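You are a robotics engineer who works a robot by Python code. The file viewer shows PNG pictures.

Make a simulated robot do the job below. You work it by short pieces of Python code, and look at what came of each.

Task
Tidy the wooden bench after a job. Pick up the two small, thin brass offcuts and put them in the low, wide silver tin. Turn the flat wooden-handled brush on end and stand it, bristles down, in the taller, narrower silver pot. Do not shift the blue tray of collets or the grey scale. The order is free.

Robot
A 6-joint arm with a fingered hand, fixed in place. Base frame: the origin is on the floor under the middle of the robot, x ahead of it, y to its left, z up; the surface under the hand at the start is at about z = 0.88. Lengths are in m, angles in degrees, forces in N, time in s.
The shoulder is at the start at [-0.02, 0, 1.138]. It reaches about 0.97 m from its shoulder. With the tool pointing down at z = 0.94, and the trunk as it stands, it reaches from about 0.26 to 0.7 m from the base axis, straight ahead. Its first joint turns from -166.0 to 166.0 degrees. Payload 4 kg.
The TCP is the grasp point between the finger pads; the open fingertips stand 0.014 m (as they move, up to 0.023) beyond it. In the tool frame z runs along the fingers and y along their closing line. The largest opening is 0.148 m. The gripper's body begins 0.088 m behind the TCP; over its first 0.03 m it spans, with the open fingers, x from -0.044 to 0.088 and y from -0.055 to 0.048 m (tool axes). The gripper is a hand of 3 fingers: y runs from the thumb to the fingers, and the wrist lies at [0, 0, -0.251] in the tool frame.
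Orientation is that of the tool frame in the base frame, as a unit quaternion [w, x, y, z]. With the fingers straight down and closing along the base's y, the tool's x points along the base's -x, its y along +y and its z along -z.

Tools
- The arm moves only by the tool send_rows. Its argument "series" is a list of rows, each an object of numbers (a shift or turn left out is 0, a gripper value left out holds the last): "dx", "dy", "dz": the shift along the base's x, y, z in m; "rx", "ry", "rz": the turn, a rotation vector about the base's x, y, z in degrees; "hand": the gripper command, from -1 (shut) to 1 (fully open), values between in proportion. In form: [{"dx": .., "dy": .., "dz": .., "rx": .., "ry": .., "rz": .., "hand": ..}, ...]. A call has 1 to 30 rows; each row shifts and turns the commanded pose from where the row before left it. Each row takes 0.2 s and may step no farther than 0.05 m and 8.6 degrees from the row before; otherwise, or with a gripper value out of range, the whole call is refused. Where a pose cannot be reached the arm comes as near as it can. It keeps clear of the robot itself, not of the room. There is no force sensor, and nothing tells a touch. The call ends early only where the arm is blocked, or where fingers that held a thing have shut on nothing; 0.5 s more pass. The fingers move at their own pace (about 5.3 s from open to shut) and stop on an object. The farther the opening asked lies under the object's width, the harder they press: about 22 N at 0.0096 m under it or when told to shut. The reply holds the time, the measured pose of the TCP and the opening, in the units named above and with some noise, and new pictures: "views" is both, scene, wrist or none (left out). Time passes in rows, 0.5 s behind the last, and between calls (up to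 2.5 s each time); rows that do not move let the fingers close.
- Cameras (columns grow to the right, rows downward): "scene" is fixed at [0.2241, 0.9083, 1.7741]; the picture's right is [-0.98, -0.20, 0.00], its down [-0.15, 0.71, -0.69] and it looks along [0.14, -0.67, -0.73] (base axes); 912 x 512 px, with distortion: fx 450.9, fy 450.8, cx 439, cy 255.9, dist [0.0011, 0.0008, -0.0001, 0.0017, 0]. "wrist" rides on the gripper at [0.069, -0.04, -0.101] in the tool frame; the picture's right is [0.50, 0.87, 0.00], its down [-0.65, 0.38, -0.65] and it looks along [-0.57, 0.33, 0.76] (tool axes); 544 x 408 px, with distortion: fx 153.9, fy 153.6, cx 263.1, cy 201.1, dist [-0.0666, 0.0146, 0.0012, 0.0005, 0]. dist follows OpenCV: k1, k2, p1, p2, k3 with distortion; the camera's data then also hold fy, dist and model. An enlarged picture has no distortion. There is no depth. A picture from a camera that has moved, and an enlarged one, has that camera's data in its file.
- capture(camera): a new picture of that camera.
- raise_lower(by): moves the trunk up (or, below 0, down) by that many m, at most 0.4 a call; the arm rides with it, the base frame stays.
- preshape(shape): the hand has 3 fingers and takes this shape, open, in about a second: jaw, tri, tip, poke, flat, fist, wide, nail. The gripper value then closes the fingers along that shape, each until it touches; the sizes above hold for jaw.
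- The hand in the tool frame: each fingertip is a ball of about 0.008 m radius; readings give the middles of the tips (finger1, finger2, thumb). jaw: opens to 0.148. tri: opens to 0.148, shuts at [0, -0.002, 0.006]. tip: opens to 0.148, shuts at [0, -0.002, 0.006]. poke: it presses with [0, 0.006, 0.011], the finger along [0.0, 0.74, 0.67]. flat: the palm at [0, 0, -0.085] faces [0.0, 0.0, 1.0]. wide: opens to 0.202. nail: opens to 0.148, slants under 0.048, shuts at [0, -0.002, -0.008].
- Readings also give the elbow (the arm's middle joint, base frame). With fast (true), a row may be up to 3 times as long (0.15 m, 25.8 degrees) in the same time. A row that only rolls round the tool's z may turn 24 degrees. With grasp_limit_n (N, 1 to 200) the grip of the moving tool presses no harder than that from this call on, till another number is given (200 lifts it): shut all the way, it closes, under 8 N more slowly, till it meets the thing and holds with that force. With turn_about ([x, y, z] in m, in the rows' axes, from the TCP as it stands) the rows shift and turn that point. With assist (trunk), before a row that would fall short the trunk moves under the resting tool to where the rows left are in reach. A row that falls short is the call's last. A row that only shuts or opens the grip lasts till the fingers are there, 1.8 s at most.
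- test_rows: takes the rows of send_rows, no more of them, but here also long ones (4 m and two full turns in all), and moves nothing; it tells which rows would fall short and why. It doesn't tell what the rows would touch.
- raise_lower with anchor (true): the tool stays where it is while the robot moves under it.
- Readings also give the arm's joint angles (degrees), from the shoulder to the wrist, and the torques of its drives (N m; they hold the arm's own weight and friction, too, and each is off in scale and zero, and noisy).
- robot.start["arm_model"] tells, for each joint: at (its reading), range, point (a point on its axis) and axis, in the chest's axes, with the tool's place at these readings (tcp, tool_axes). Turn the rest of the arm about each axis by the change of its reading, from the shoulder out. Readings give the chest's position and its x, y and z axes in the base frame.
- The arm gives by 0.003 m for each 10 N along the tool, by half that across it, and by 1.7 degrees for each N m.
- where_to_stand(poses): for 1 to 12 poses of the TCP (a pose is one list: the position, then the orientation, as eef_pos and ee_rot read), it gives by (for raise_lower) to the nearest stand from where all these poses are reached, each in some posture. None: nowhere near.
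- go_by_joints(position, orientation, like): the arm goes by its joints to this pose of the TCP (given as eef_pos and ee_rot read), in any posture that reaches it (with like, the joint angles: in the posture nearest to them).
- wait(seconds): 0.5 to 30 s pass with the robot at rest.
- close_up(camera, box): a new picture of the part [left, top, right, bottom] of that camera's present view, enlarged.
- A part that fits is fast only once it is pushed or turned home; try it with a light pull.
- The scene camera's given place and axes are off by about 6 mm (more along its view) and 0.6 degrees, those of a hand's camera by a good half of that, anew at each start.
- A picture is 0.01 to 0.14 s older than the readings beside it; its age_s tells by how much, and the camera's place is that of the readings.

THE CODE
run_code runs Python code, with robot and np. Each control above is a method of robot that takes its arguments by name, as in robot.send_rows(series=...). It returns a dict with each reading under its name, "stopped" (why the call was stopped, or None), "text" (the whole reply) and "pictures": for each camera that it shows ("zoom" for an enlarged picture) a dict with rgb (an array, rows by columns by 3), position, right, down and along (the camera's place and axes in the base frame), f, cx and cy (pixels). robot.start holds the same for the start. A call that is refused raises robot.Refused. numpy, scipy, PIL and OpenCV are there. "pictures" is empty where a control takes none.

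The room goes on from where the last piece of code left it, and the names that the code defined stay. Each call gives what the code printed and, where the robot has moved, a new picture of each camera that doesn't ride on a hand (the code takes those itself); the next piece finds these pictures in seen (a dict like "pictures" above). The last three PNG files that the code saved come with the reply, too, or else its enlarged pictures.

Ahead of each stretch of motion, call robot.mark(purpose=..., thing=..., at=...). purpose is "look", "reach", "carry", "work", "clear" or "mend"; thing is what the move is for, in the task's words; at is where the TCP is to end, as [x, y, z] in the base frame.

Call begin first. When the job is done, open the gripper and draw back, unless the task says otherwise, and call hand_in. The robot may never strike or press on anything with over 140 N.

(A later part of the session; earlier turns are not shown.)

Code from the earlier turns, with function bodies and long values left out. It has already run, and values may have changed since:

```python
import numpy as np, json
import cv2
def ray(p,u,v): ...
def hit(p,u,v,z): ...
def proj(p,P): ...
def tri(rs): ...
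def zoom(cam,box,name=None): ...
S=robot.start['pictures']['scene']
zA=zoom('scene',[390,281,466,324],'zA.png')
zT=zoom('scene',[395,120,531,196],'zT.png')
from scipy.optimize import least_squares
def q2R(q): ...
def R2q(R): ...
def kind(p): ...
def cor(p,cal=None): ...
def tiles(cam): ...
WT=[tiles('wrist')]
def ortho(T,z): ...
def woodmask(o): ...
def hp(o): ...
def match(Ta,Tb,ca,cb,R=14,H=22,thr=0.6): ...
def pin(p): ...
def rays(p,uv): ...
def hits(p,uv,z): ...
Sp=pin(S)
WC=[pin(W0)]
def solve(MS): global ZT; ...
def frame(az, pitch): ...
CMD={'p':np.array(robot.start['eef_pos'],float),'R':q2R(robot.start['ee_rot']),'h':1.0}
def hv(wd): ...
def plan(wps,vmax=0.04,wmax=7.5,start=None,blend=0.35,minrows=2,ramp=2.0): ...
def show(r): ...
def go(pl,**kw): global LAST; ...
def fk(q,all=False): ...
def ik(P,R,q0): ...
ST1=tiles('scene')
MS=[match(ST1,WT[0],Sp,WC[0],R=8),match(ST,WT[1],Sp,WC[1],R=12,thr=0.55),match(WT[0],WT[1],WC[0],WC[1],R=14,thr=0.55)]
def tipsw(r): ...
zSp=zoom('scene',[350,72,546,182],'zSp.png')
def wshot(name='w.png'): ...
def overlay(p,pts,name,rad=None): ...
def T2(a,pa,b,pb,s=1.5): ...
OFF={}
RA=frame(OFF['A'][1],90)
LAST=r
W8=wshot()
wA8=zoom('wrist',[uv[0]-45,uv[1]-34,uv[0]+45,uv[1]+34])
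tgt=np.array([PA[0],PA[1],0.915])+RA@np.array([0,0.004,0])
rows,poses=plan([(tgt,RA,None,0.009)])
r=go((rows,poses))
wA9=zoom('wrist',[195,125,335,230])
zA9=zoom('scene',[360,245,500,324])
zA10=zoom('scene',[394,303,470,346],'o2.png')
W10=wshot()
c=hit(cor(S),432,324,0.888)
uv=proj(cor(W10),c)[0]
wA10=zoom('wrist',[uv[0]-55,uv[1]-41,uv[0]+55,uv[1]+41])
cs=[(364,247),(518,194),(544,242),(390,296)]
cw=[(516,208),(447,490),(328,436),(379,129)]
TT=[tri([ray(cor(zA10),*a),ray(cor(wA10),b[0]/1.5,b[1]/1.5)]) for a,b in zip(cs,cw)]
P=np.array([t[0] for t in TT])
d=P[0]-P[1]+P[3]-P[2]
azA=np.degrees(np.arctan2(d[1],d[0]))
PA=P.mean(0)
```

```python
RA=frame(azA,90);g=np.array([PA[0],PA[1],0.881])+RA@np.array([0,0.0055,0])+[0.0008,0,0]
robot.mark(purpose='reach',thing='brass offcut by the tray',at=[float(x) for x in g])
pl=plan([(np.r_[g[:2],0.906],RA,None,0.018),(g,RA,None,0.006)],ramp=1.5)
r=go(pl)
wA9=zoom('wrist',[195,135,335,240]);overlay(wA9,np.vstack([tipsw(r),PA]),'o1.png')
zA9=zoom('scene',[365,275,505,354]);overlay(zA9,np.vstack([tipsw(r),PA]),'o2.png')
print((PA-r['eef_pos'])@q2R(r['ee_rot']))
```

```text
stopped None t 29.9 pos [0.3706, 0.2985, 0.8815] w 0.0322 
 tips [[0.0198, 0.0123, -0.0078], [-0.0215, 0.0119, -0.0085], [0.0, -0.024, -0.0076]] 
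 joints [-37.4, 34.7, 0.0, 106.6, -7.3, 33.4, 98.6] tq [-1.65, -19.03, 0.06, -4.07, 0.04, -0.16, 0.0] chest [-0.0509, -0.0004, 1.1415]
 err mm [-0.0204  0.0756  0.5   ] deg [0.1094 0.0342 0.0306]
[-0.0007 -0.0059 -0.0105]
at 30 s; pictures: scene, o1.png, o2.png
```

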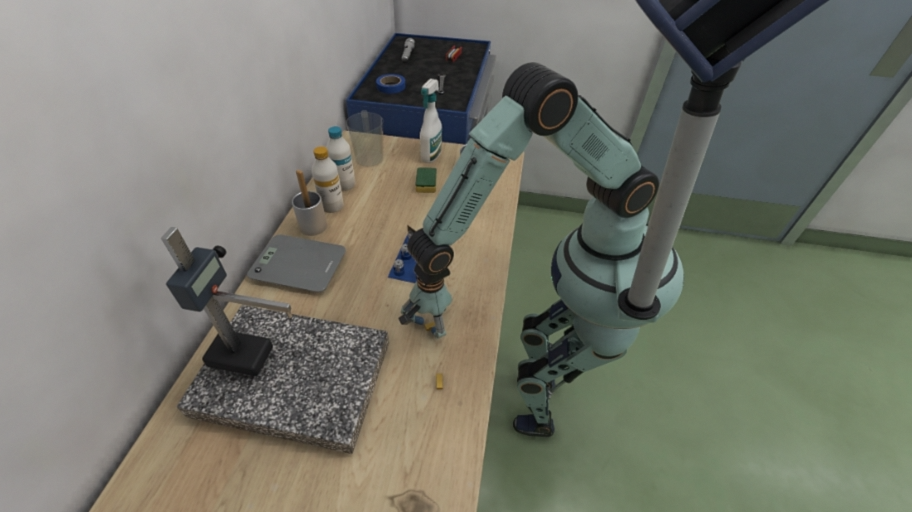

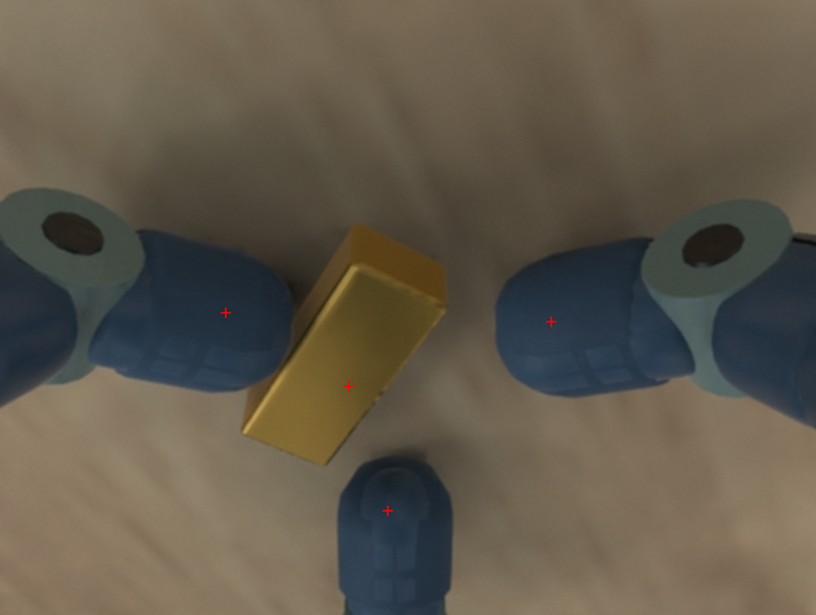

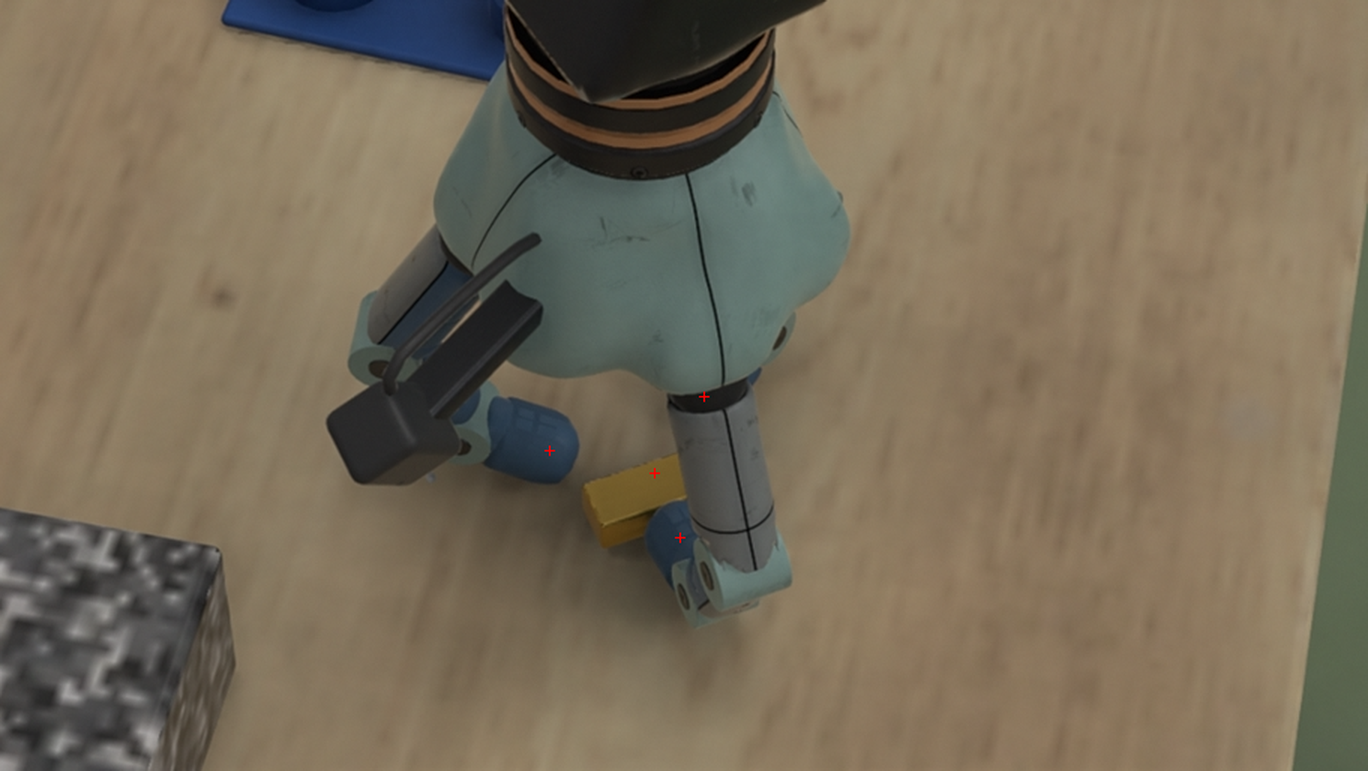

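```python
Rm=q2R(LAST['ee_rot'])
for a,b in [((583,487),(446,308)),((603,523),(354,262)),((607,548),(356,225))]:
    P,e=T2(zA9,a,wA9,b);print(P,(P-LAST['eef_pos'])@Rm,e[0])
for z in (0.887,0.889,0.891):
    P=np.array([hit(cor(wA9),u/1.5,v/1.5,z) for u,v in [(448,309),(325,466),(240,432),(353,260)]]);print(z,(P.mean(0)-LAST['eef_pos'])@Rm,np.linalg.norm(P-np.roll(P,1,0),axis=1))
```

```text
[0.3829 0.3088 0.8905] [ 0.016  -0.0015 -0.009 ] 0.0007356943974512844
[0.3757 0.3191 0.8909] [ 0.0159 -0.014  -0.0093] 0.00012642736943464623
[0.3749 0.318  0.8796] [ 0.0147 -0.0136  0.002 ] 0.00043874713537955714
0.887 [-0.0035 -0.0062 -0.0055] [0.0141 0.034  0.0139 0.0343]
0.889 [-0.002  -0.0069 -0.0075] [0.0138 0.0332 0.0136 0.0335]
0.891 [-0.0004 -0.0076 -0.0095] [0.0135 0.0325 0.0133 0.0328]
at 30 s; pictures: none, as the robot has not moved
```

```python
g2=CMD['p']+RA@np.array([-0.001,-0.0015,0.002]);d=g2-CMD['p']
rows=[dict(dx=float(d[0]),dy=float(d[1]),dz=float(d[2])),dict(hand=-1.0)]
r=go((rows,[(g2,RA,-1.0)]),grasp_limit_n=5)
wA9=zoom('wrist',[195,135,335,240]);overlay(wA9,tipsw(r),'o1.png')
zA9=zoom('scene',[365,275,505,354]);overlay(zA9,tipsw(r),'o2.png')
```

```text
stopped None t 31.4 pos [0.369, 0.2992, 0.8791] w 0.0189 
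 tips [[0.0129, 0.0078, -0.0091], [-0.0134, 0.0095, -0.0094], [-0.0003, -0.0179, -0.0093]] 
 joints [-37.5, 34.9, 0.0, 106.9, -7.4, 32.9, 98.8] tq [-1.98, -19.07, 0.66, -4.31, 0.01, -0.08, -0.03] chest [-0.051, -0.0005, 1.1415]
 err mm [0.0553 0.1106 0.1   ] deg [ 0.1436 -0.0753  0.14  ]
at 31 s; pictures: scene, o1.png, o2.png
```

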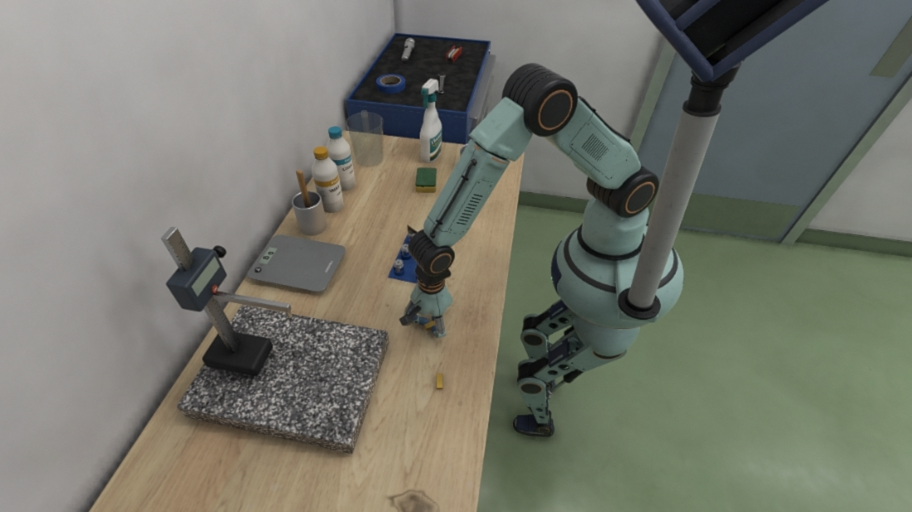

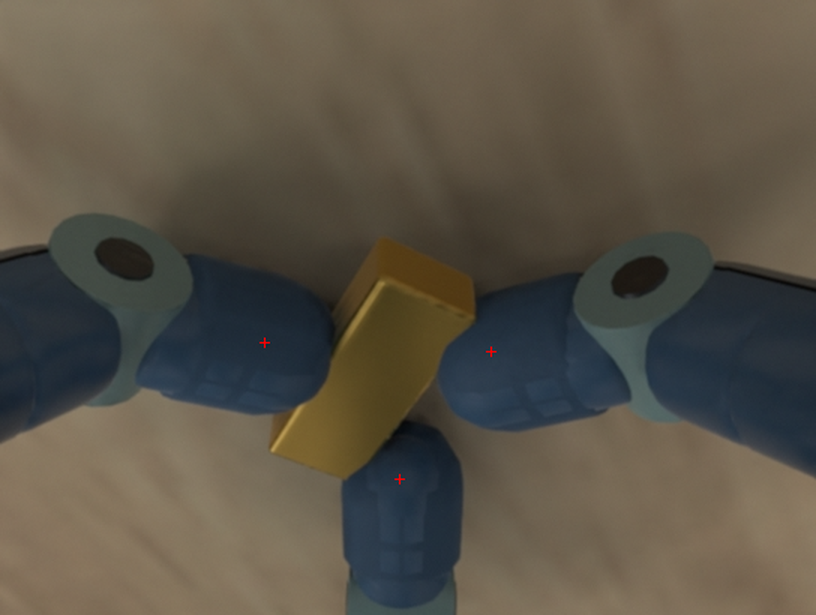

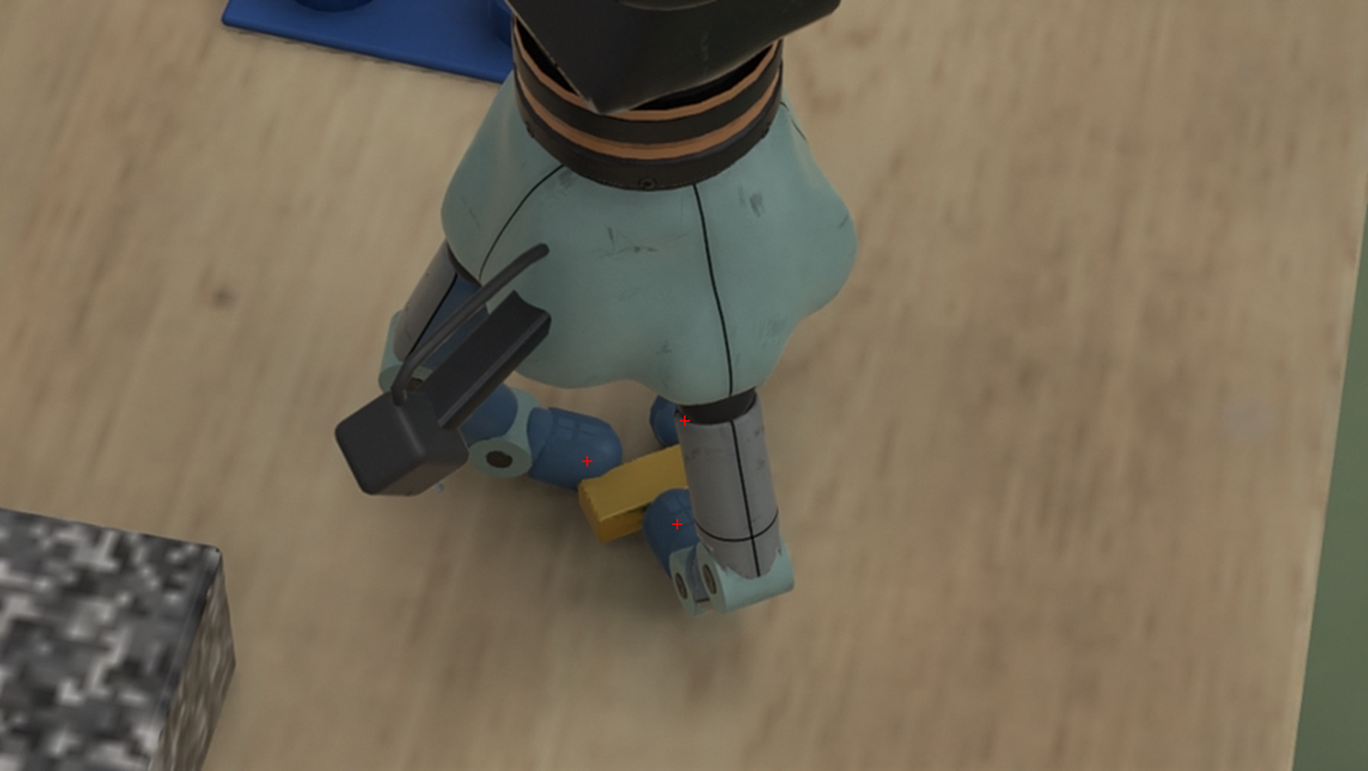

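```python
c=cor(W10);R10=frame(OFF['A'][1],90);p10=np.array([0.3922,0.2367,0.9158])
for n,(u,v),x in [('distal',(413,349),.008),('distal edge',(398,335),.008),('mid',(311,387),.009),('mid edge',(266,385),.009)]:
    o,d=ray(c,u/2,v/2);o=(o-p10)@R10;d=d@R10;print(n,o+d*(x-o[0])/d[0])
for z in (0.943,0.947,0.951):
    P=np.array([hit(cor(zT),u,v,z) for u,v in [(434,215),(658,220),(545,154),(545,280)]]);print(z,P,(P[2]+P[3])/2)
print(hit(cor(zT),537,393,0.88))
print('spray',hit(cor(zSp),365,427,0.88),hit(cor(zSp),425,380,0.88),hit(cor(zSp),330,405,0.88))
```

```text
distal [ 0.008  -0.0438 -0.0155]
distal edge [ 0.008  -0.0497 -0.012 ]
mid [ 0.009  -0.059  -0.0452]
mid edge [ 0.009  -0.0661 -0.0489]
0.943 [[ 0.4163 -0.3534  0.943 ]
 [ 0.3078 -0.3727  0.943 ]
 [ 0.3709 -0.4197  0.943 ]
 [ 0.3546 -0.3098  0.943 ]] [ 0.3628 -0.3648  0.943 ]
0.947 [[ 0.4154 -0.3473  0.947 ]
 [ 0.3074 -0.3665  0.947 ]
 [ 0.3702 -0.4133  0.947 ]
 [ 0.354  -0.304   0.947 ]] [ 0.3621 -0.3586  0.947 ]
0.951 [[ 0.4145 -0.3412  0.951 ]
 [ 0.3071 -0.3603  0.951 ]
 [ 0.3695 -0.4069  0.951 ]
 [ 0.3534 -0.2981  0.951 ]] [ 0.3615 -0.3525  0.951 ]
[ 0.3537 -0.3055  0.88  ]
spray [ 0.5233 -0.3545  0.88  ] [ 0.4923 -0.4246  0.88  ] [ 0.5551 -0.3767  0.88  ]
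at 31 s; pictures: none, as the robot has not moved
```

```python
TIN=np.array([0.362,-0.360,0.946]);RT=frame(25,90)
robot.mark(purpose='carry',thing='brass offcut',at=[0.362,-0.360,0.94])
pl=plan([(CMD['p']+[0,0,0.028],RA,None,0.008),([0.355,0.22,0.985],RA,None,0.028),([0.35,-0.1,0.995],frame(28,90),None,0.042),(TIN+[0,0,0.035],RT,None,0.042)])
print(len(pl[0]));t=robot.test_rows(series=pl[0])['text'];print(t)
if t.startswith('every'):
    r=go(pl)
    a=np.linspace(0,2*np.pi,25)[:-1];ring=TIN+np.stack([.055*np.cos(a),.055*np.sin(a),0*a],1)
    wT1=zoom('wrist',[165,95,365,245]);overlay(wT1,np.vstack([ring,TIN]),'o1.png')
    zT1=zoom('scene',[400,100,560,190]);overlay(zT1,np.vstack([ring,tipsw(r)]),'o2.png')
```

```text
24
every row is in reach
fingertips at the last pose, as now bent (base frame): [[0.377, -0.362, 0.99], [0.354, -0.374, 0.99], [0.354, -0.344, 0.99]]
stopped None t 36.6 pos [0.3615, -0.3618, 0.9816] w 0.0179 
 tips [[0.0129, 0.0078, -0.0091], [-0.0128, 0.0085, -0.008], [0.0003, -0.0178, -0.0082]] 
 joints [44.5, 28.8, 0.0, 97.1, 6.3, 49.5, 16.4] tq [0.22, -19.54, 0.38, -5.83, -0.01, -0.08, 0.1] chest [-0.051, -0.0005, 1.1415]
 err mm [-0.5 -1.8  0.6] deg [0.1119 0.0248 0.1819]
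at 37 s; pictures: scene, o1.png, o2.png
```

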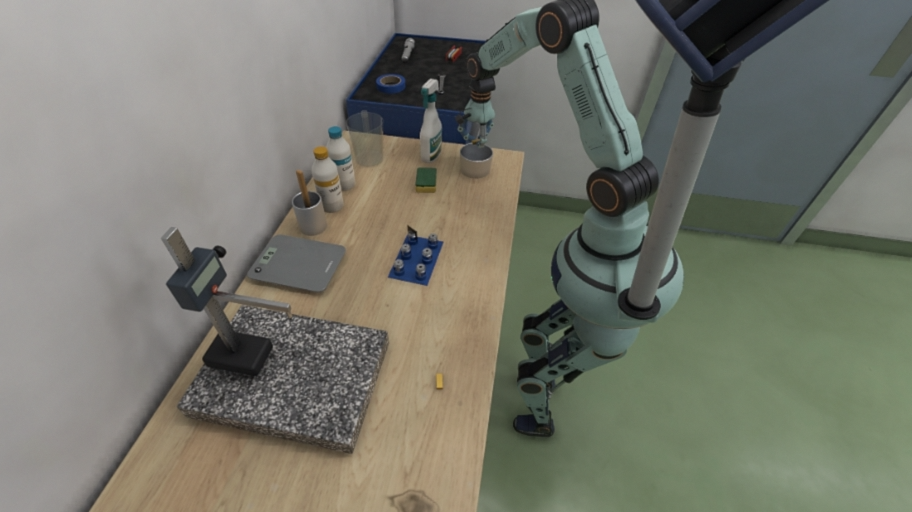

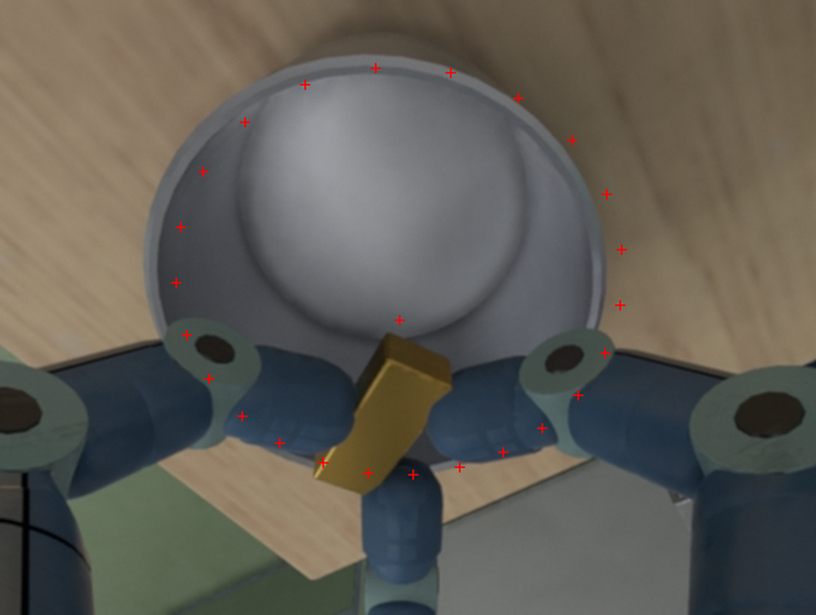

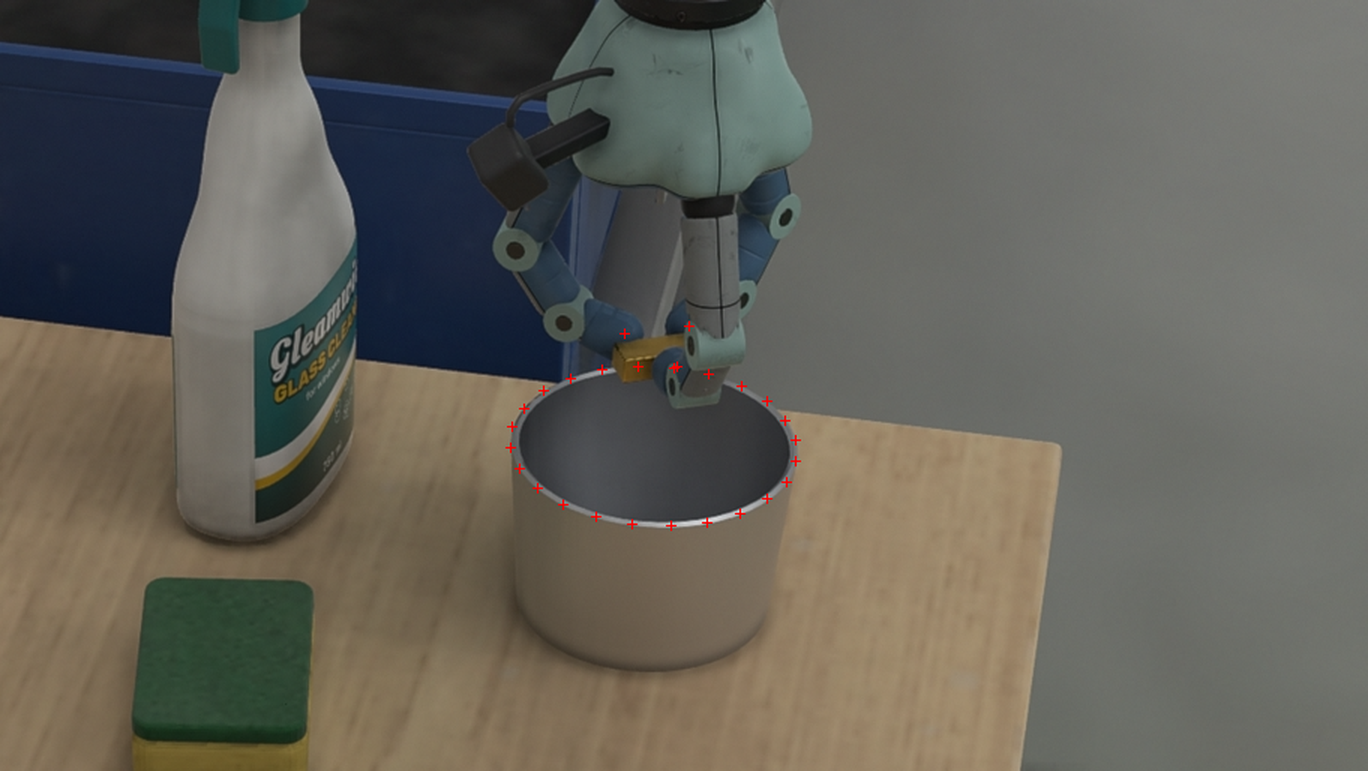

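```python
pw=[(145,255),(160,180),(205,117),(280,70),(370,54),(460,68),(540,118),(590,190),(605,270),(158,330)]
ps=[(434,215),(658,220),(545,154),(545,280)]
def f(x):
    return [np.linalg.norm(hit(cor(wT1),u/1.5,v/1.5,x[2])[:2]-x[:2])-x[3] for u,v in pw]+[np.linalg.norm(hit(cor(zT),u,v,x[2])[:2]-x[:2])-x[3] for u,v in ps]
s=least_squares(f,[*TIN,.055]);print(s.x,np.abs(s.fun).max())
TIN=s.x[:3]
if abs(TIN[2]-0.948)<0.006:
    tg=np.array([TIN[0],TIN[1]+0.001,TIN[2]-0.007])
    robot.mark(purpose='carry',thing='brass offcut',at=[float(x) for x in tg])
    r=go(plan([(tg,RT,None,0.012)],ramp=1.5))
    robot.mark(purpose='clear',thing='brass offcut',at=[float(x) for x in tg])
    r=go(([dict(hand=hv(0.032))],[(tg,RT,hv(0.032))]))
    wT2=zoom('wrist',[165,95,365,245],'o1.png')
    zT2=zoom('scene',[400,100,560,190],'o2.png')
    zB2=zoom('scene',[401,360,477,403],'zB.png')
```

```text
[ 0.36   -0.354   0.9502  0.0544] 0.0014346242944324183
stopped None t 37.9 pos [0.3602, -0.3537, 0.9432] w 0.0179 
 tips [[0.0129, 0.0078, -0.0091], [-0.0128, 0.0085, -0.008], [0.0003, -0.0178, -0.0082]] 
 joints [43.6, 31.4, 0.0, 99.9, 6.6, 44.0, 16.6] tq [0.44, -19.34, 0.15, -5.55, -0.01, -0.13, -0.1] chest [-0.051, -0.0004, 1.1415]
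 err mm [ 0.1942 -0.6613  0.0217] deg [-0.0248  0.1119  0.1819]
stopped None t 39.1 pos [0.3604, -0.3538, 0.9436] w 0.0327 
 tips [[0.0209, 0.0121, -0.0081], [-0.0219, 0.0121, -0.0083], [0.0001, -0.0243, -0.0077]] 
 joints [43.6, 31.4, 0.0, 99.8, 6.6, 44.0, 16.6] tq [0.97, -18.83, 0.87, -5.41, -0.03, -0.11, 0.0] chest [-0.051, -0.0004, 1.1415]
 err mm [ 0.3942 -0.7613  0.4217] deg [-0.1118 -0.0248  0.2937]
at 39 s; pictures: scene, o1.png, o2.png, zB.png
```

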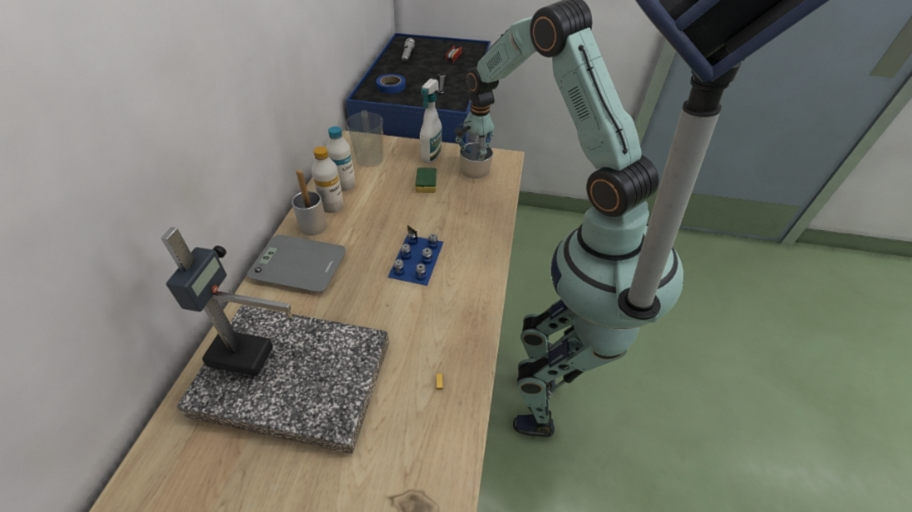

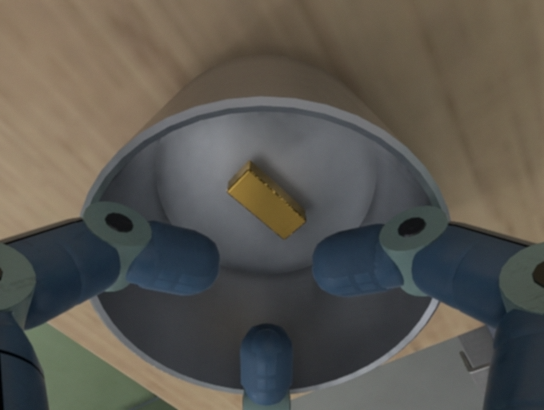

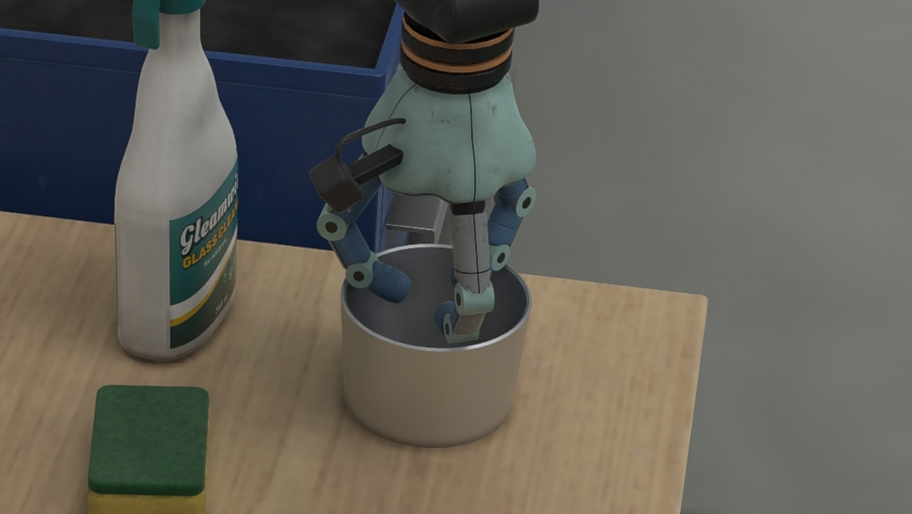

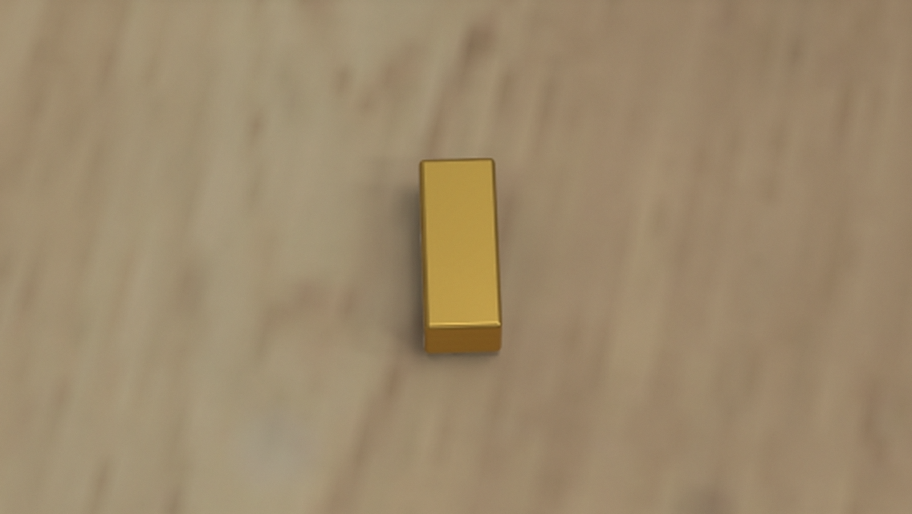

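```python
P=np.array([hit(cor(zB2),u,v,0.8895) for u,v in [(420,160),(495,157),(501,324),(427,326)]]);PB=P.mean(0)
d=P[3]-P[0]+P[2]-P[1];azB=np.degrees(np.arctan2(d[1],d[0]));print(PB,azB)
RB=frame(azB,90);g=np.array([PB[0],PB[1],0.879])+RB@np.array([0,0.005,0])
robot.mark(purpose='reach',thing='second brass offcut',at=[float(x) for x in g])
pl=plan([(CMD['p']+[0,0,0.04],RT,None,0.016),([0.345,-0.1,0.995],frame(48,90),None,0.044),([0.33,0.33,0.975],frame(96,90),None,0.044),(np.r_[g[:2],0.905],RB,None,0.03)])
print(len(pl[0]));t=robot.test_rows(series=pl[0])['text'];print(t)
if t.startswith('every'):
    r=go(pl)
    wB9=zoom('wrist',[195,125,335,230]);overlay(wB9,np.vstack([tipsw(r),PB]),'o1.png')
    zB9=zoom('scene',[370,325,510,404]);overlay(zB9,np.vstack([tipsw(r),PB]),'o2.png')
```

```text
[0.3196 0.4429 0.8895] 103.72739374483531
25
every row is in reach
fingertips at the last pose, as now bent (base frame): [[0.331, 0.467, 0.914], [0.341, 0.426, 0.913], [0.301, 0.438, 0.913]]
stopped None t 44.4 pos [0.3228, 0.4442, 0.9058] w 0.0332 
 tips [[0.0209, 0.0121, -0.0081], [-0.0219, 0.0121, -0.0083], [0.0001, -0.0243, -0.0077]] 
 joints [-52.5, 41.0, 0.0, 90.2, -7.4, 44.8, 43.9] tq [-2.21, -20.87, 0.12, -5.09, 0.14, -0.18, 0.0] chest [-0.0509, -0.0006, 1.1415]
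 err mm [-1.6195  0.0686  0.8   ] deg [ 0.0707  0.0901 -0.0097]
at 44 s; pictures: scene, o1.png, o2.png
```

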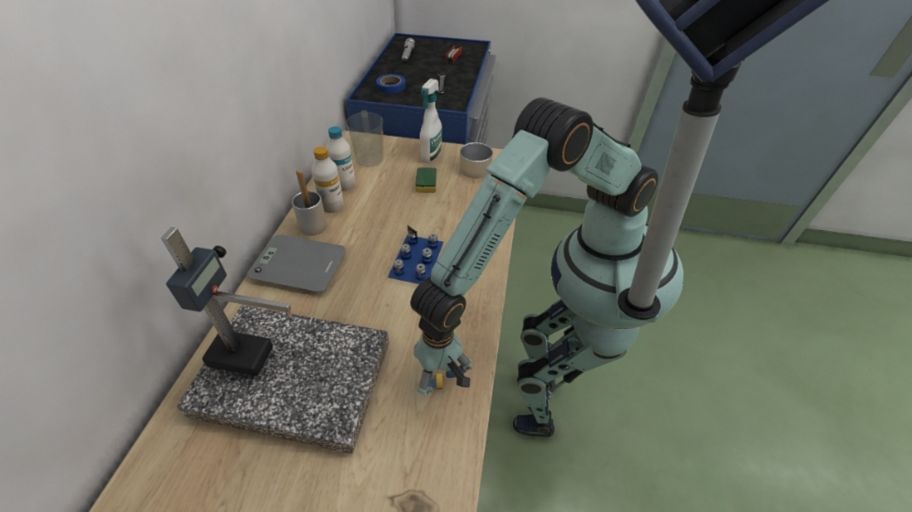

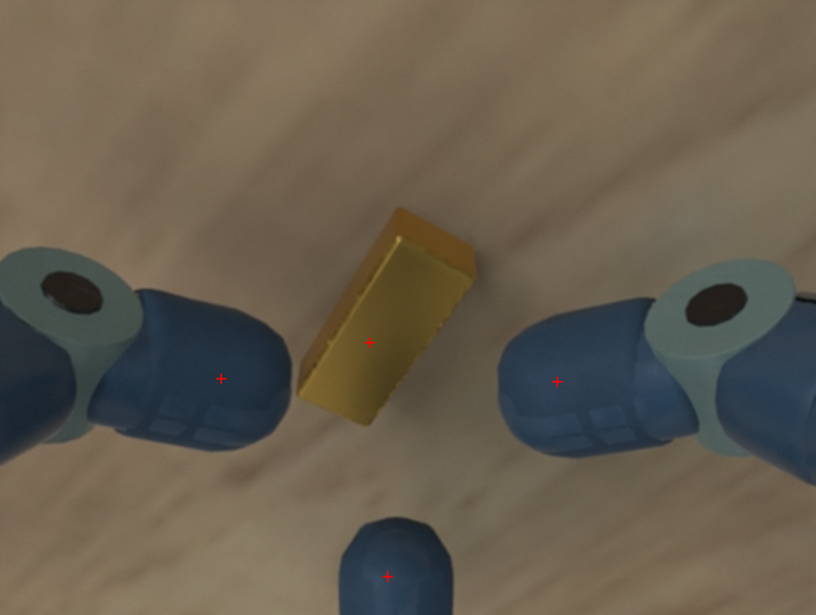

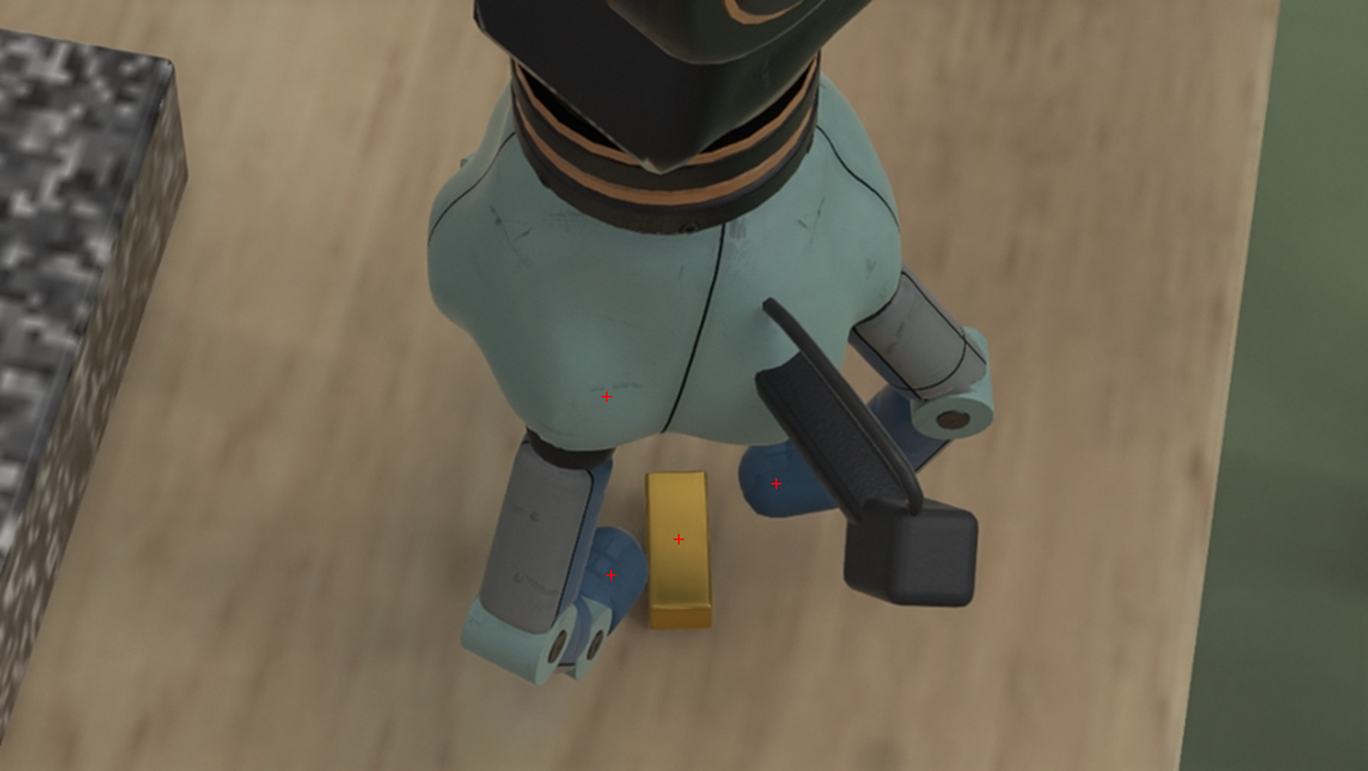

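```python
Rm=q2R(LAST['ee_rot'])
cw=[(476,282),(369,427),(296,395),(398,235)]
P=np.array([hit(cor(wB9),u/1.5,v/1.5,0.889) for u,v in cw]);rel=(P.mean(0)-LAST['eef_pos'])@Rm;print(rel,np.linalg.norm(P-np.roll(P,1,0),axis=1),(PB-LAST['eef_pos'])@Rm)
rel=0.7*rel+0.3*((PB-LAST['eef_pos'])@Rm)
g=CMD['p']+RB@np.array([rel[0]+0.0005,rel[1]+0.005,0]);g[2]=0.879;print(g-CMD['p'])
robot.mark(purpose='reach',thing='second brass offcut',at=[float(x) for x in g])
r=go(plan([(np.r_[g[:2],0.896],RB,None,0.007),(g,RB,None,0.006)],ramp=1.0))
wB10=zoom('wrist',[195,135,335,240]);overlay(wB10,tipsw(r),'o1.png')
hsv=cv2.cvtColor(wB10['rgb'],cv2.COLOR_RGB2HSV);m=(hsv[...,0]>12)&(hsv[...,0]<32)&(hsv[...,1]>135);yy,xx=np.nonzero(m);print(m.sum(),xx.mean()*1.5,yy.mean()*1.5)
if m.sum()>6000 and abs(xx.mean()*1.5-358)<30 and abs(yy.mean()*1.5-355)<30:
    r=go(([dict(hand=-1.0)],[(g,RB,-1.0)]),grasp_limit_n=5)
    wB11=zoom('wrist',[195,135,335,240]);overlay(wB11,tipsw(r),'o2.png')
```

```text
[ 0.0005 -0.0018  0.0168] [0.0137 0.0322 0.0135 0.033 ] [-0.0005 -0.0034  0.0163]
[ 0.0025  0.0013 -0.026 ]
stopped None t 45.8 pos [0.3272, 0.4455, 0.8789] w 0.0332 
 tips [[0.0209, 0.0121, -0.0081], [-0.0219, 0.0121, -0.0083], [0.0001, -0.0243, -0.0077]] 
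 joints [-52.0, 43.8, 0.0, 89.8, -7.6, 42.4, 43.8] tq [-2.34, -21.19, 0.25, -5.69, 0.03, -0.14, -0.07] chest [-0.051, -0.0004, 1.1415]
 err mm [ 0.3155  0.065  -0.1   ] deg [ 0.2315  0.1094 -0.1705]
12060 365.67798507462686 348.87810945273634
stopped None t 47.3 pos [0.3273, 0.4455, 0.8786] w 0.0194 
 tips [[0.0113, 0.0081, -0.0107], [-0.013, 0.0079, -0.0094], [0.0001, -0.0188, -0.0095]] 
 joints [-52.0, 43.8, 0.0, 89.8, -7.6, 42.4, 43.8] tq [-2.64, -21.65, 0.4, -5.2, 0.05, -0.05, -0.04] chest [-0.051, -0.0004, 1.1415]
 err mm [ 0.4155  0.065  -0.4   ] deg [ 0.2315  0.1094 -0.1705]
at 47 s; pictures: scene, o1.png, o2.png
```

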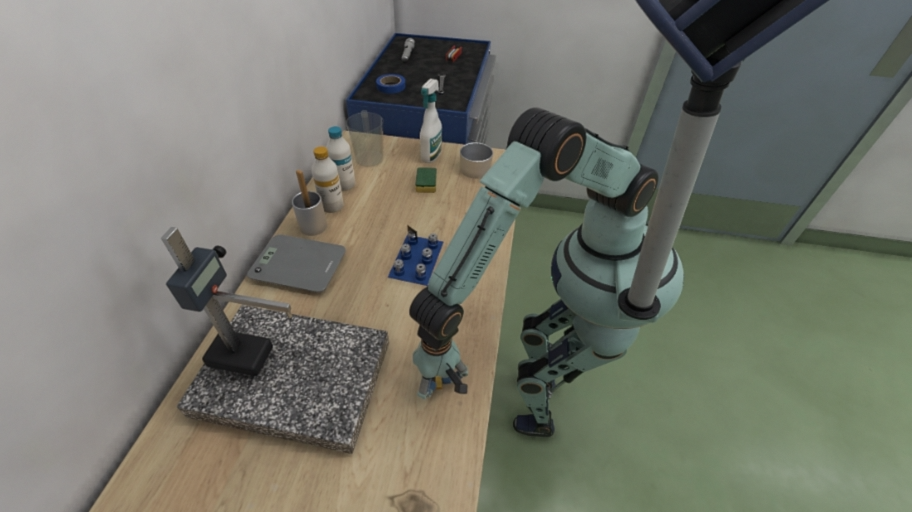

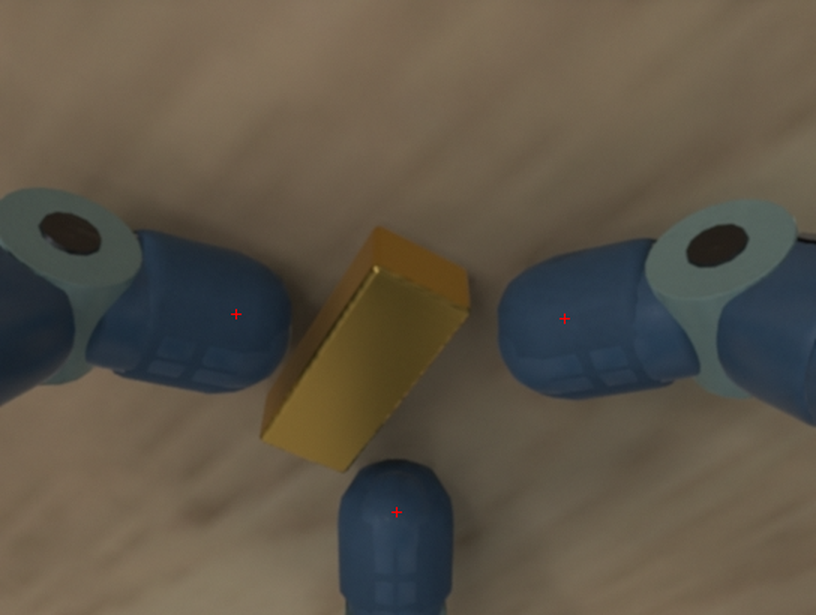

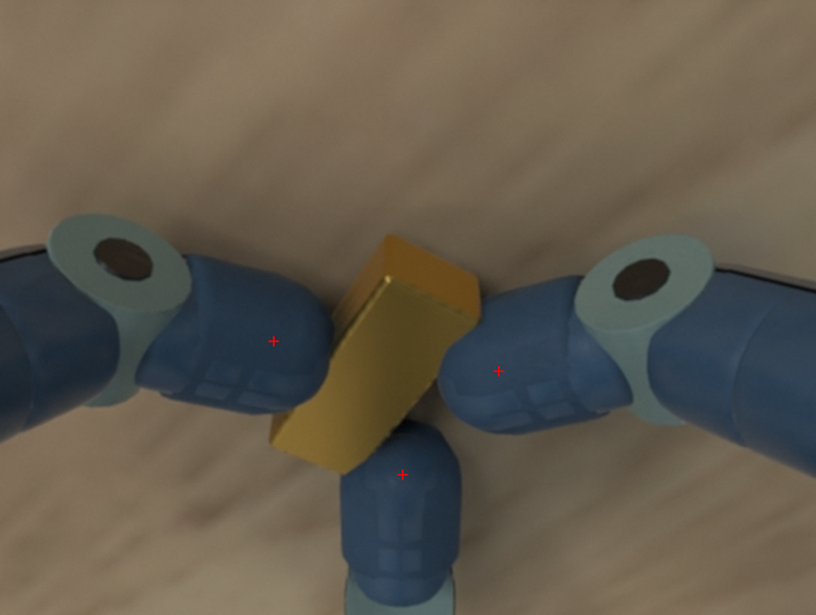

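```python
print('first in tin',hit(cor(wT2),266,203,0.893),hit(cor(wT2),238,183,0.893),hit(cor(wT2),295,229,0.893),TIN)
RT2=frame(45,90);tg=np.array([TIN[0],TIN[1]+0.001,TIN[2]-0.006])
robot.mark(purpose='carry',thing='second brass offcut',at=[float(x) for x in tg])
pl=plan([(CMD['p']+[0,0,0.028],RB,None,0.008),([0.33,0.37,0.975],frame(100,90),None,0.03),([0.345,-0.1,1.0],frame(64,90),None,0.044),(np.r_[tg[:2],0.985],RT2,None,0.042)])
print(len(pl[0]));t=robot.test_rows(series=pl[0])['text'];print(t)
if t.startswith('every'):
    r=go(pl)
    ring=TIN+np.stack([.055*np.cos(a),.055*np.sin(a),0*a],1)
    wT1=zoom('wrist',[165,95,365,245]);overlay(wT1,np.vstack([ring,TIN]),'o1.png')
```

```text
first in tin [ 0.3587 -0.3549  0.893 ] [ 0.3545 -0.3414  0.893 ] [ 0.3619 -0.3723  0.893 ] [ 0.36   -0.354   0.9502]
26
every row is in reach
fingertips at the last pose, as now bent (base frame): [[0.374, -0.351, 0.995], [0.356, -0.368, 0.994], [0.347, -0.341, 0.994]]
stopped None t 53.0 pos [0.3597, -0.3548, 0.9857] w 0.0177 
 tips [[0.0107, 0.0082, -0.0086], [-0.0122, 0.0075, -0.0082], [0.0001, -0.0188, -0.0095]] 
 joints [44.1, 27.6, 0.0, 98.2, 6.3, 49.5, -2.8] tq [0.65, -18.43, 0.4, -6.04, 0.0, -0.1, 0.0] chest [-0.051, -0.0005, 1.1415]
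 err mm [-0.3058 -1.7613  0.7   ] deg [-0.      0.     -0.0776]
at 53 s; pictures: scene, o1.png
```

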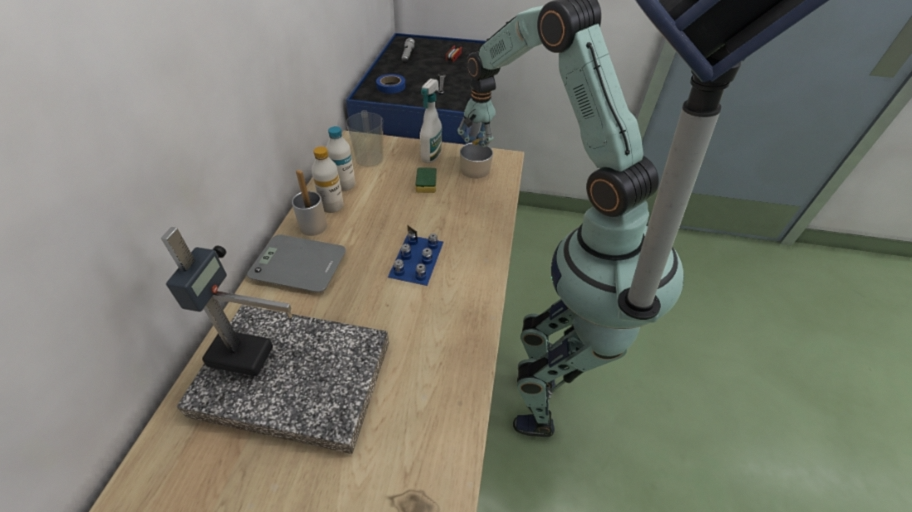

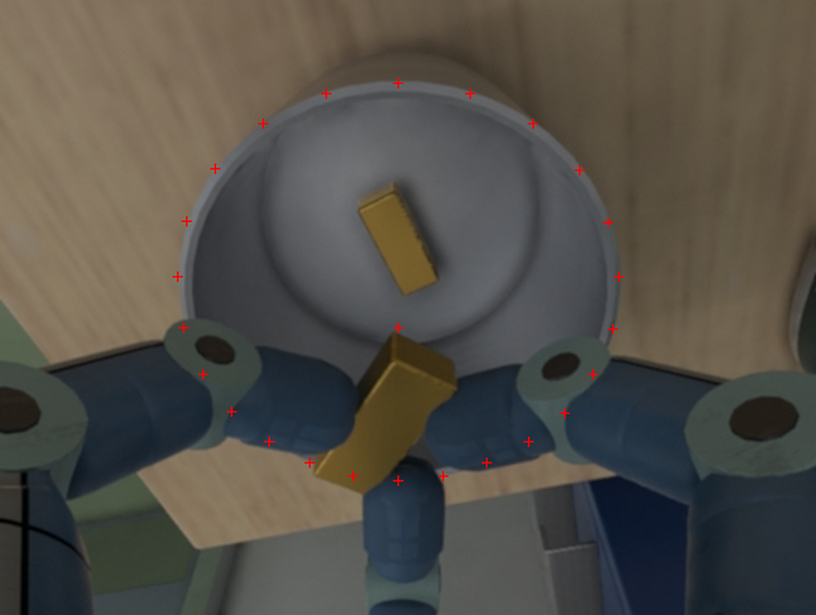

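```python
RT3=frame(68,90);c=TIN+0.023*np.array([np.cos(np.radians(195)),np.sin(np.radians(195)),0])
tg=c+RT3@np.array([0,0.005,0])+[0,0.001,0];tg[2]=0.952
robot.mark(purpose='carry',thing='second brass offcut',at=[float(x) for x in tg])
r=go(plan([(tg,RT3,None,0.012)],ramp=1.5))
up=np.array([0.34,-0.31,1.08])
robot.mark(purpose='clear',thing='second brass offcut',at=[float(x) for x in up])
r=go(([dict(hand=hv(0.032))],[(tg,RT3,hv(0.032))]))
wT3=zoom('wrist',[165,95,365,245],'o1.png')
r=go(plan([(tg+[0,0,0.035],RT3,None,0.014),(up,RT3,hv(0.075),0.025)],ramp=1.5))
wT4=zoom('wrist',[185,95,355,222],'o2.png')
zE=zoom('scene',[220,90,540,330],'zE.png')
```

```text
stopped None t 54.4 pos [0.3429, -0.3616, 0.9532] w 0.0177 
 tips [[0.0129, 0.0074, -0.0091], [-0.0122, 0.0075, -0.0082], [0.0001, -0.0188, -0.0095]] 
 joints [45.8, 29.9, 0.0, 101.1, 7.1, 44.5, -28.7] tq [1.23, -18.99, 0.34, -5.82, 0.04, 0.03, 0.02] chest [-0.051, -0.0004, 1.1415]
 err mm [ 0.4746 -0.7355  1.2   ] deg [-0.     0.     0.079]
stopped None t 55.3 pos [0.3428, -0.3614, 0.9529] w 0.0297 
 tips [[0.0199, 0.0126, -0.0088], [-0.0199, 0.0121, -0.0077], [0.0003, -0.0247, -0.0081]] 
 joints [45.8, 29.9, 0.0, 101.2, 7.1, 44.5, -28.6] tq [0.74, -18.51, 0.42, -5.25, 0.07, -0.05, -0.02] chest [-0.051, -0.0004, 1.1415]
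 err mm [ 0.3746 -0.5355  0.9   ] deg [-0.      0.     -0.0159]
stopped None t 57.5 pos [0.3399, -0.3102, 1.079] w 0.0729 
 tips [[0.0386, 0.023, 0.0063], [-0.0392, 0.0225, 0.0057], [0.0004, -0.0455, 0.005]] 
 joints [42.8, 14.4, 0.0, 101.9, 5.4, 58.8, -23.5] tq [0.39, -15.72, 0.72, -7.24, 0.14, 0.02, 0.01] chest [-0.051, -0.0005, 1.1415]
 err mm [-0.1 -0.2 -1. ] deg [-0.      0.     -0.0159]
at 58 s; pictures: scene, o1.png, o2.png, zE.png
```

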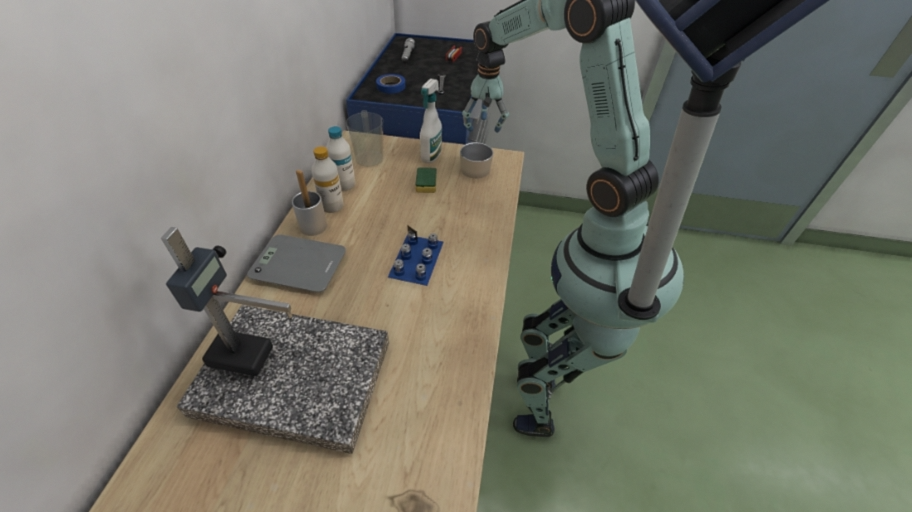

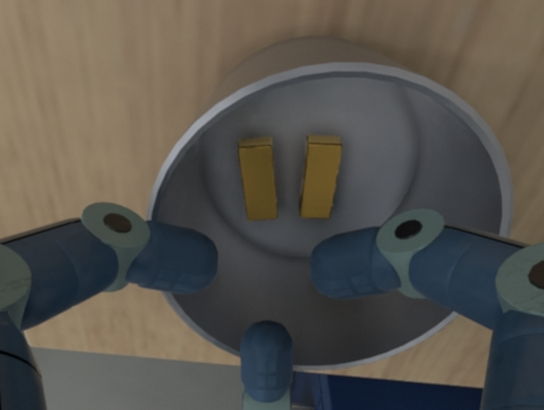

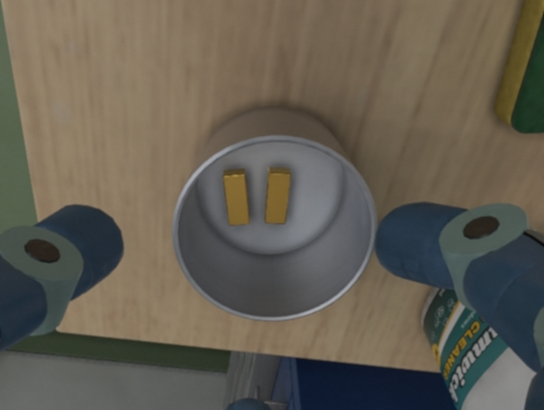

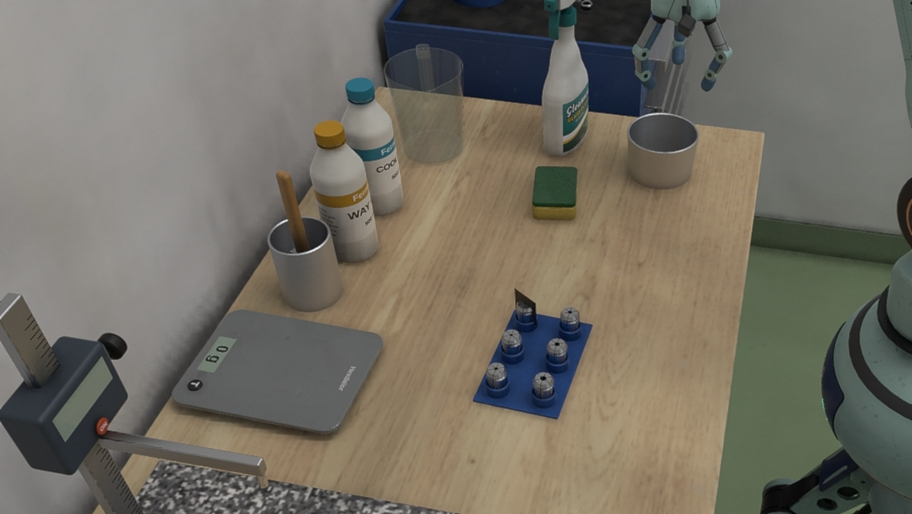

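Request:
hand_in()

```text
Handed in.
```

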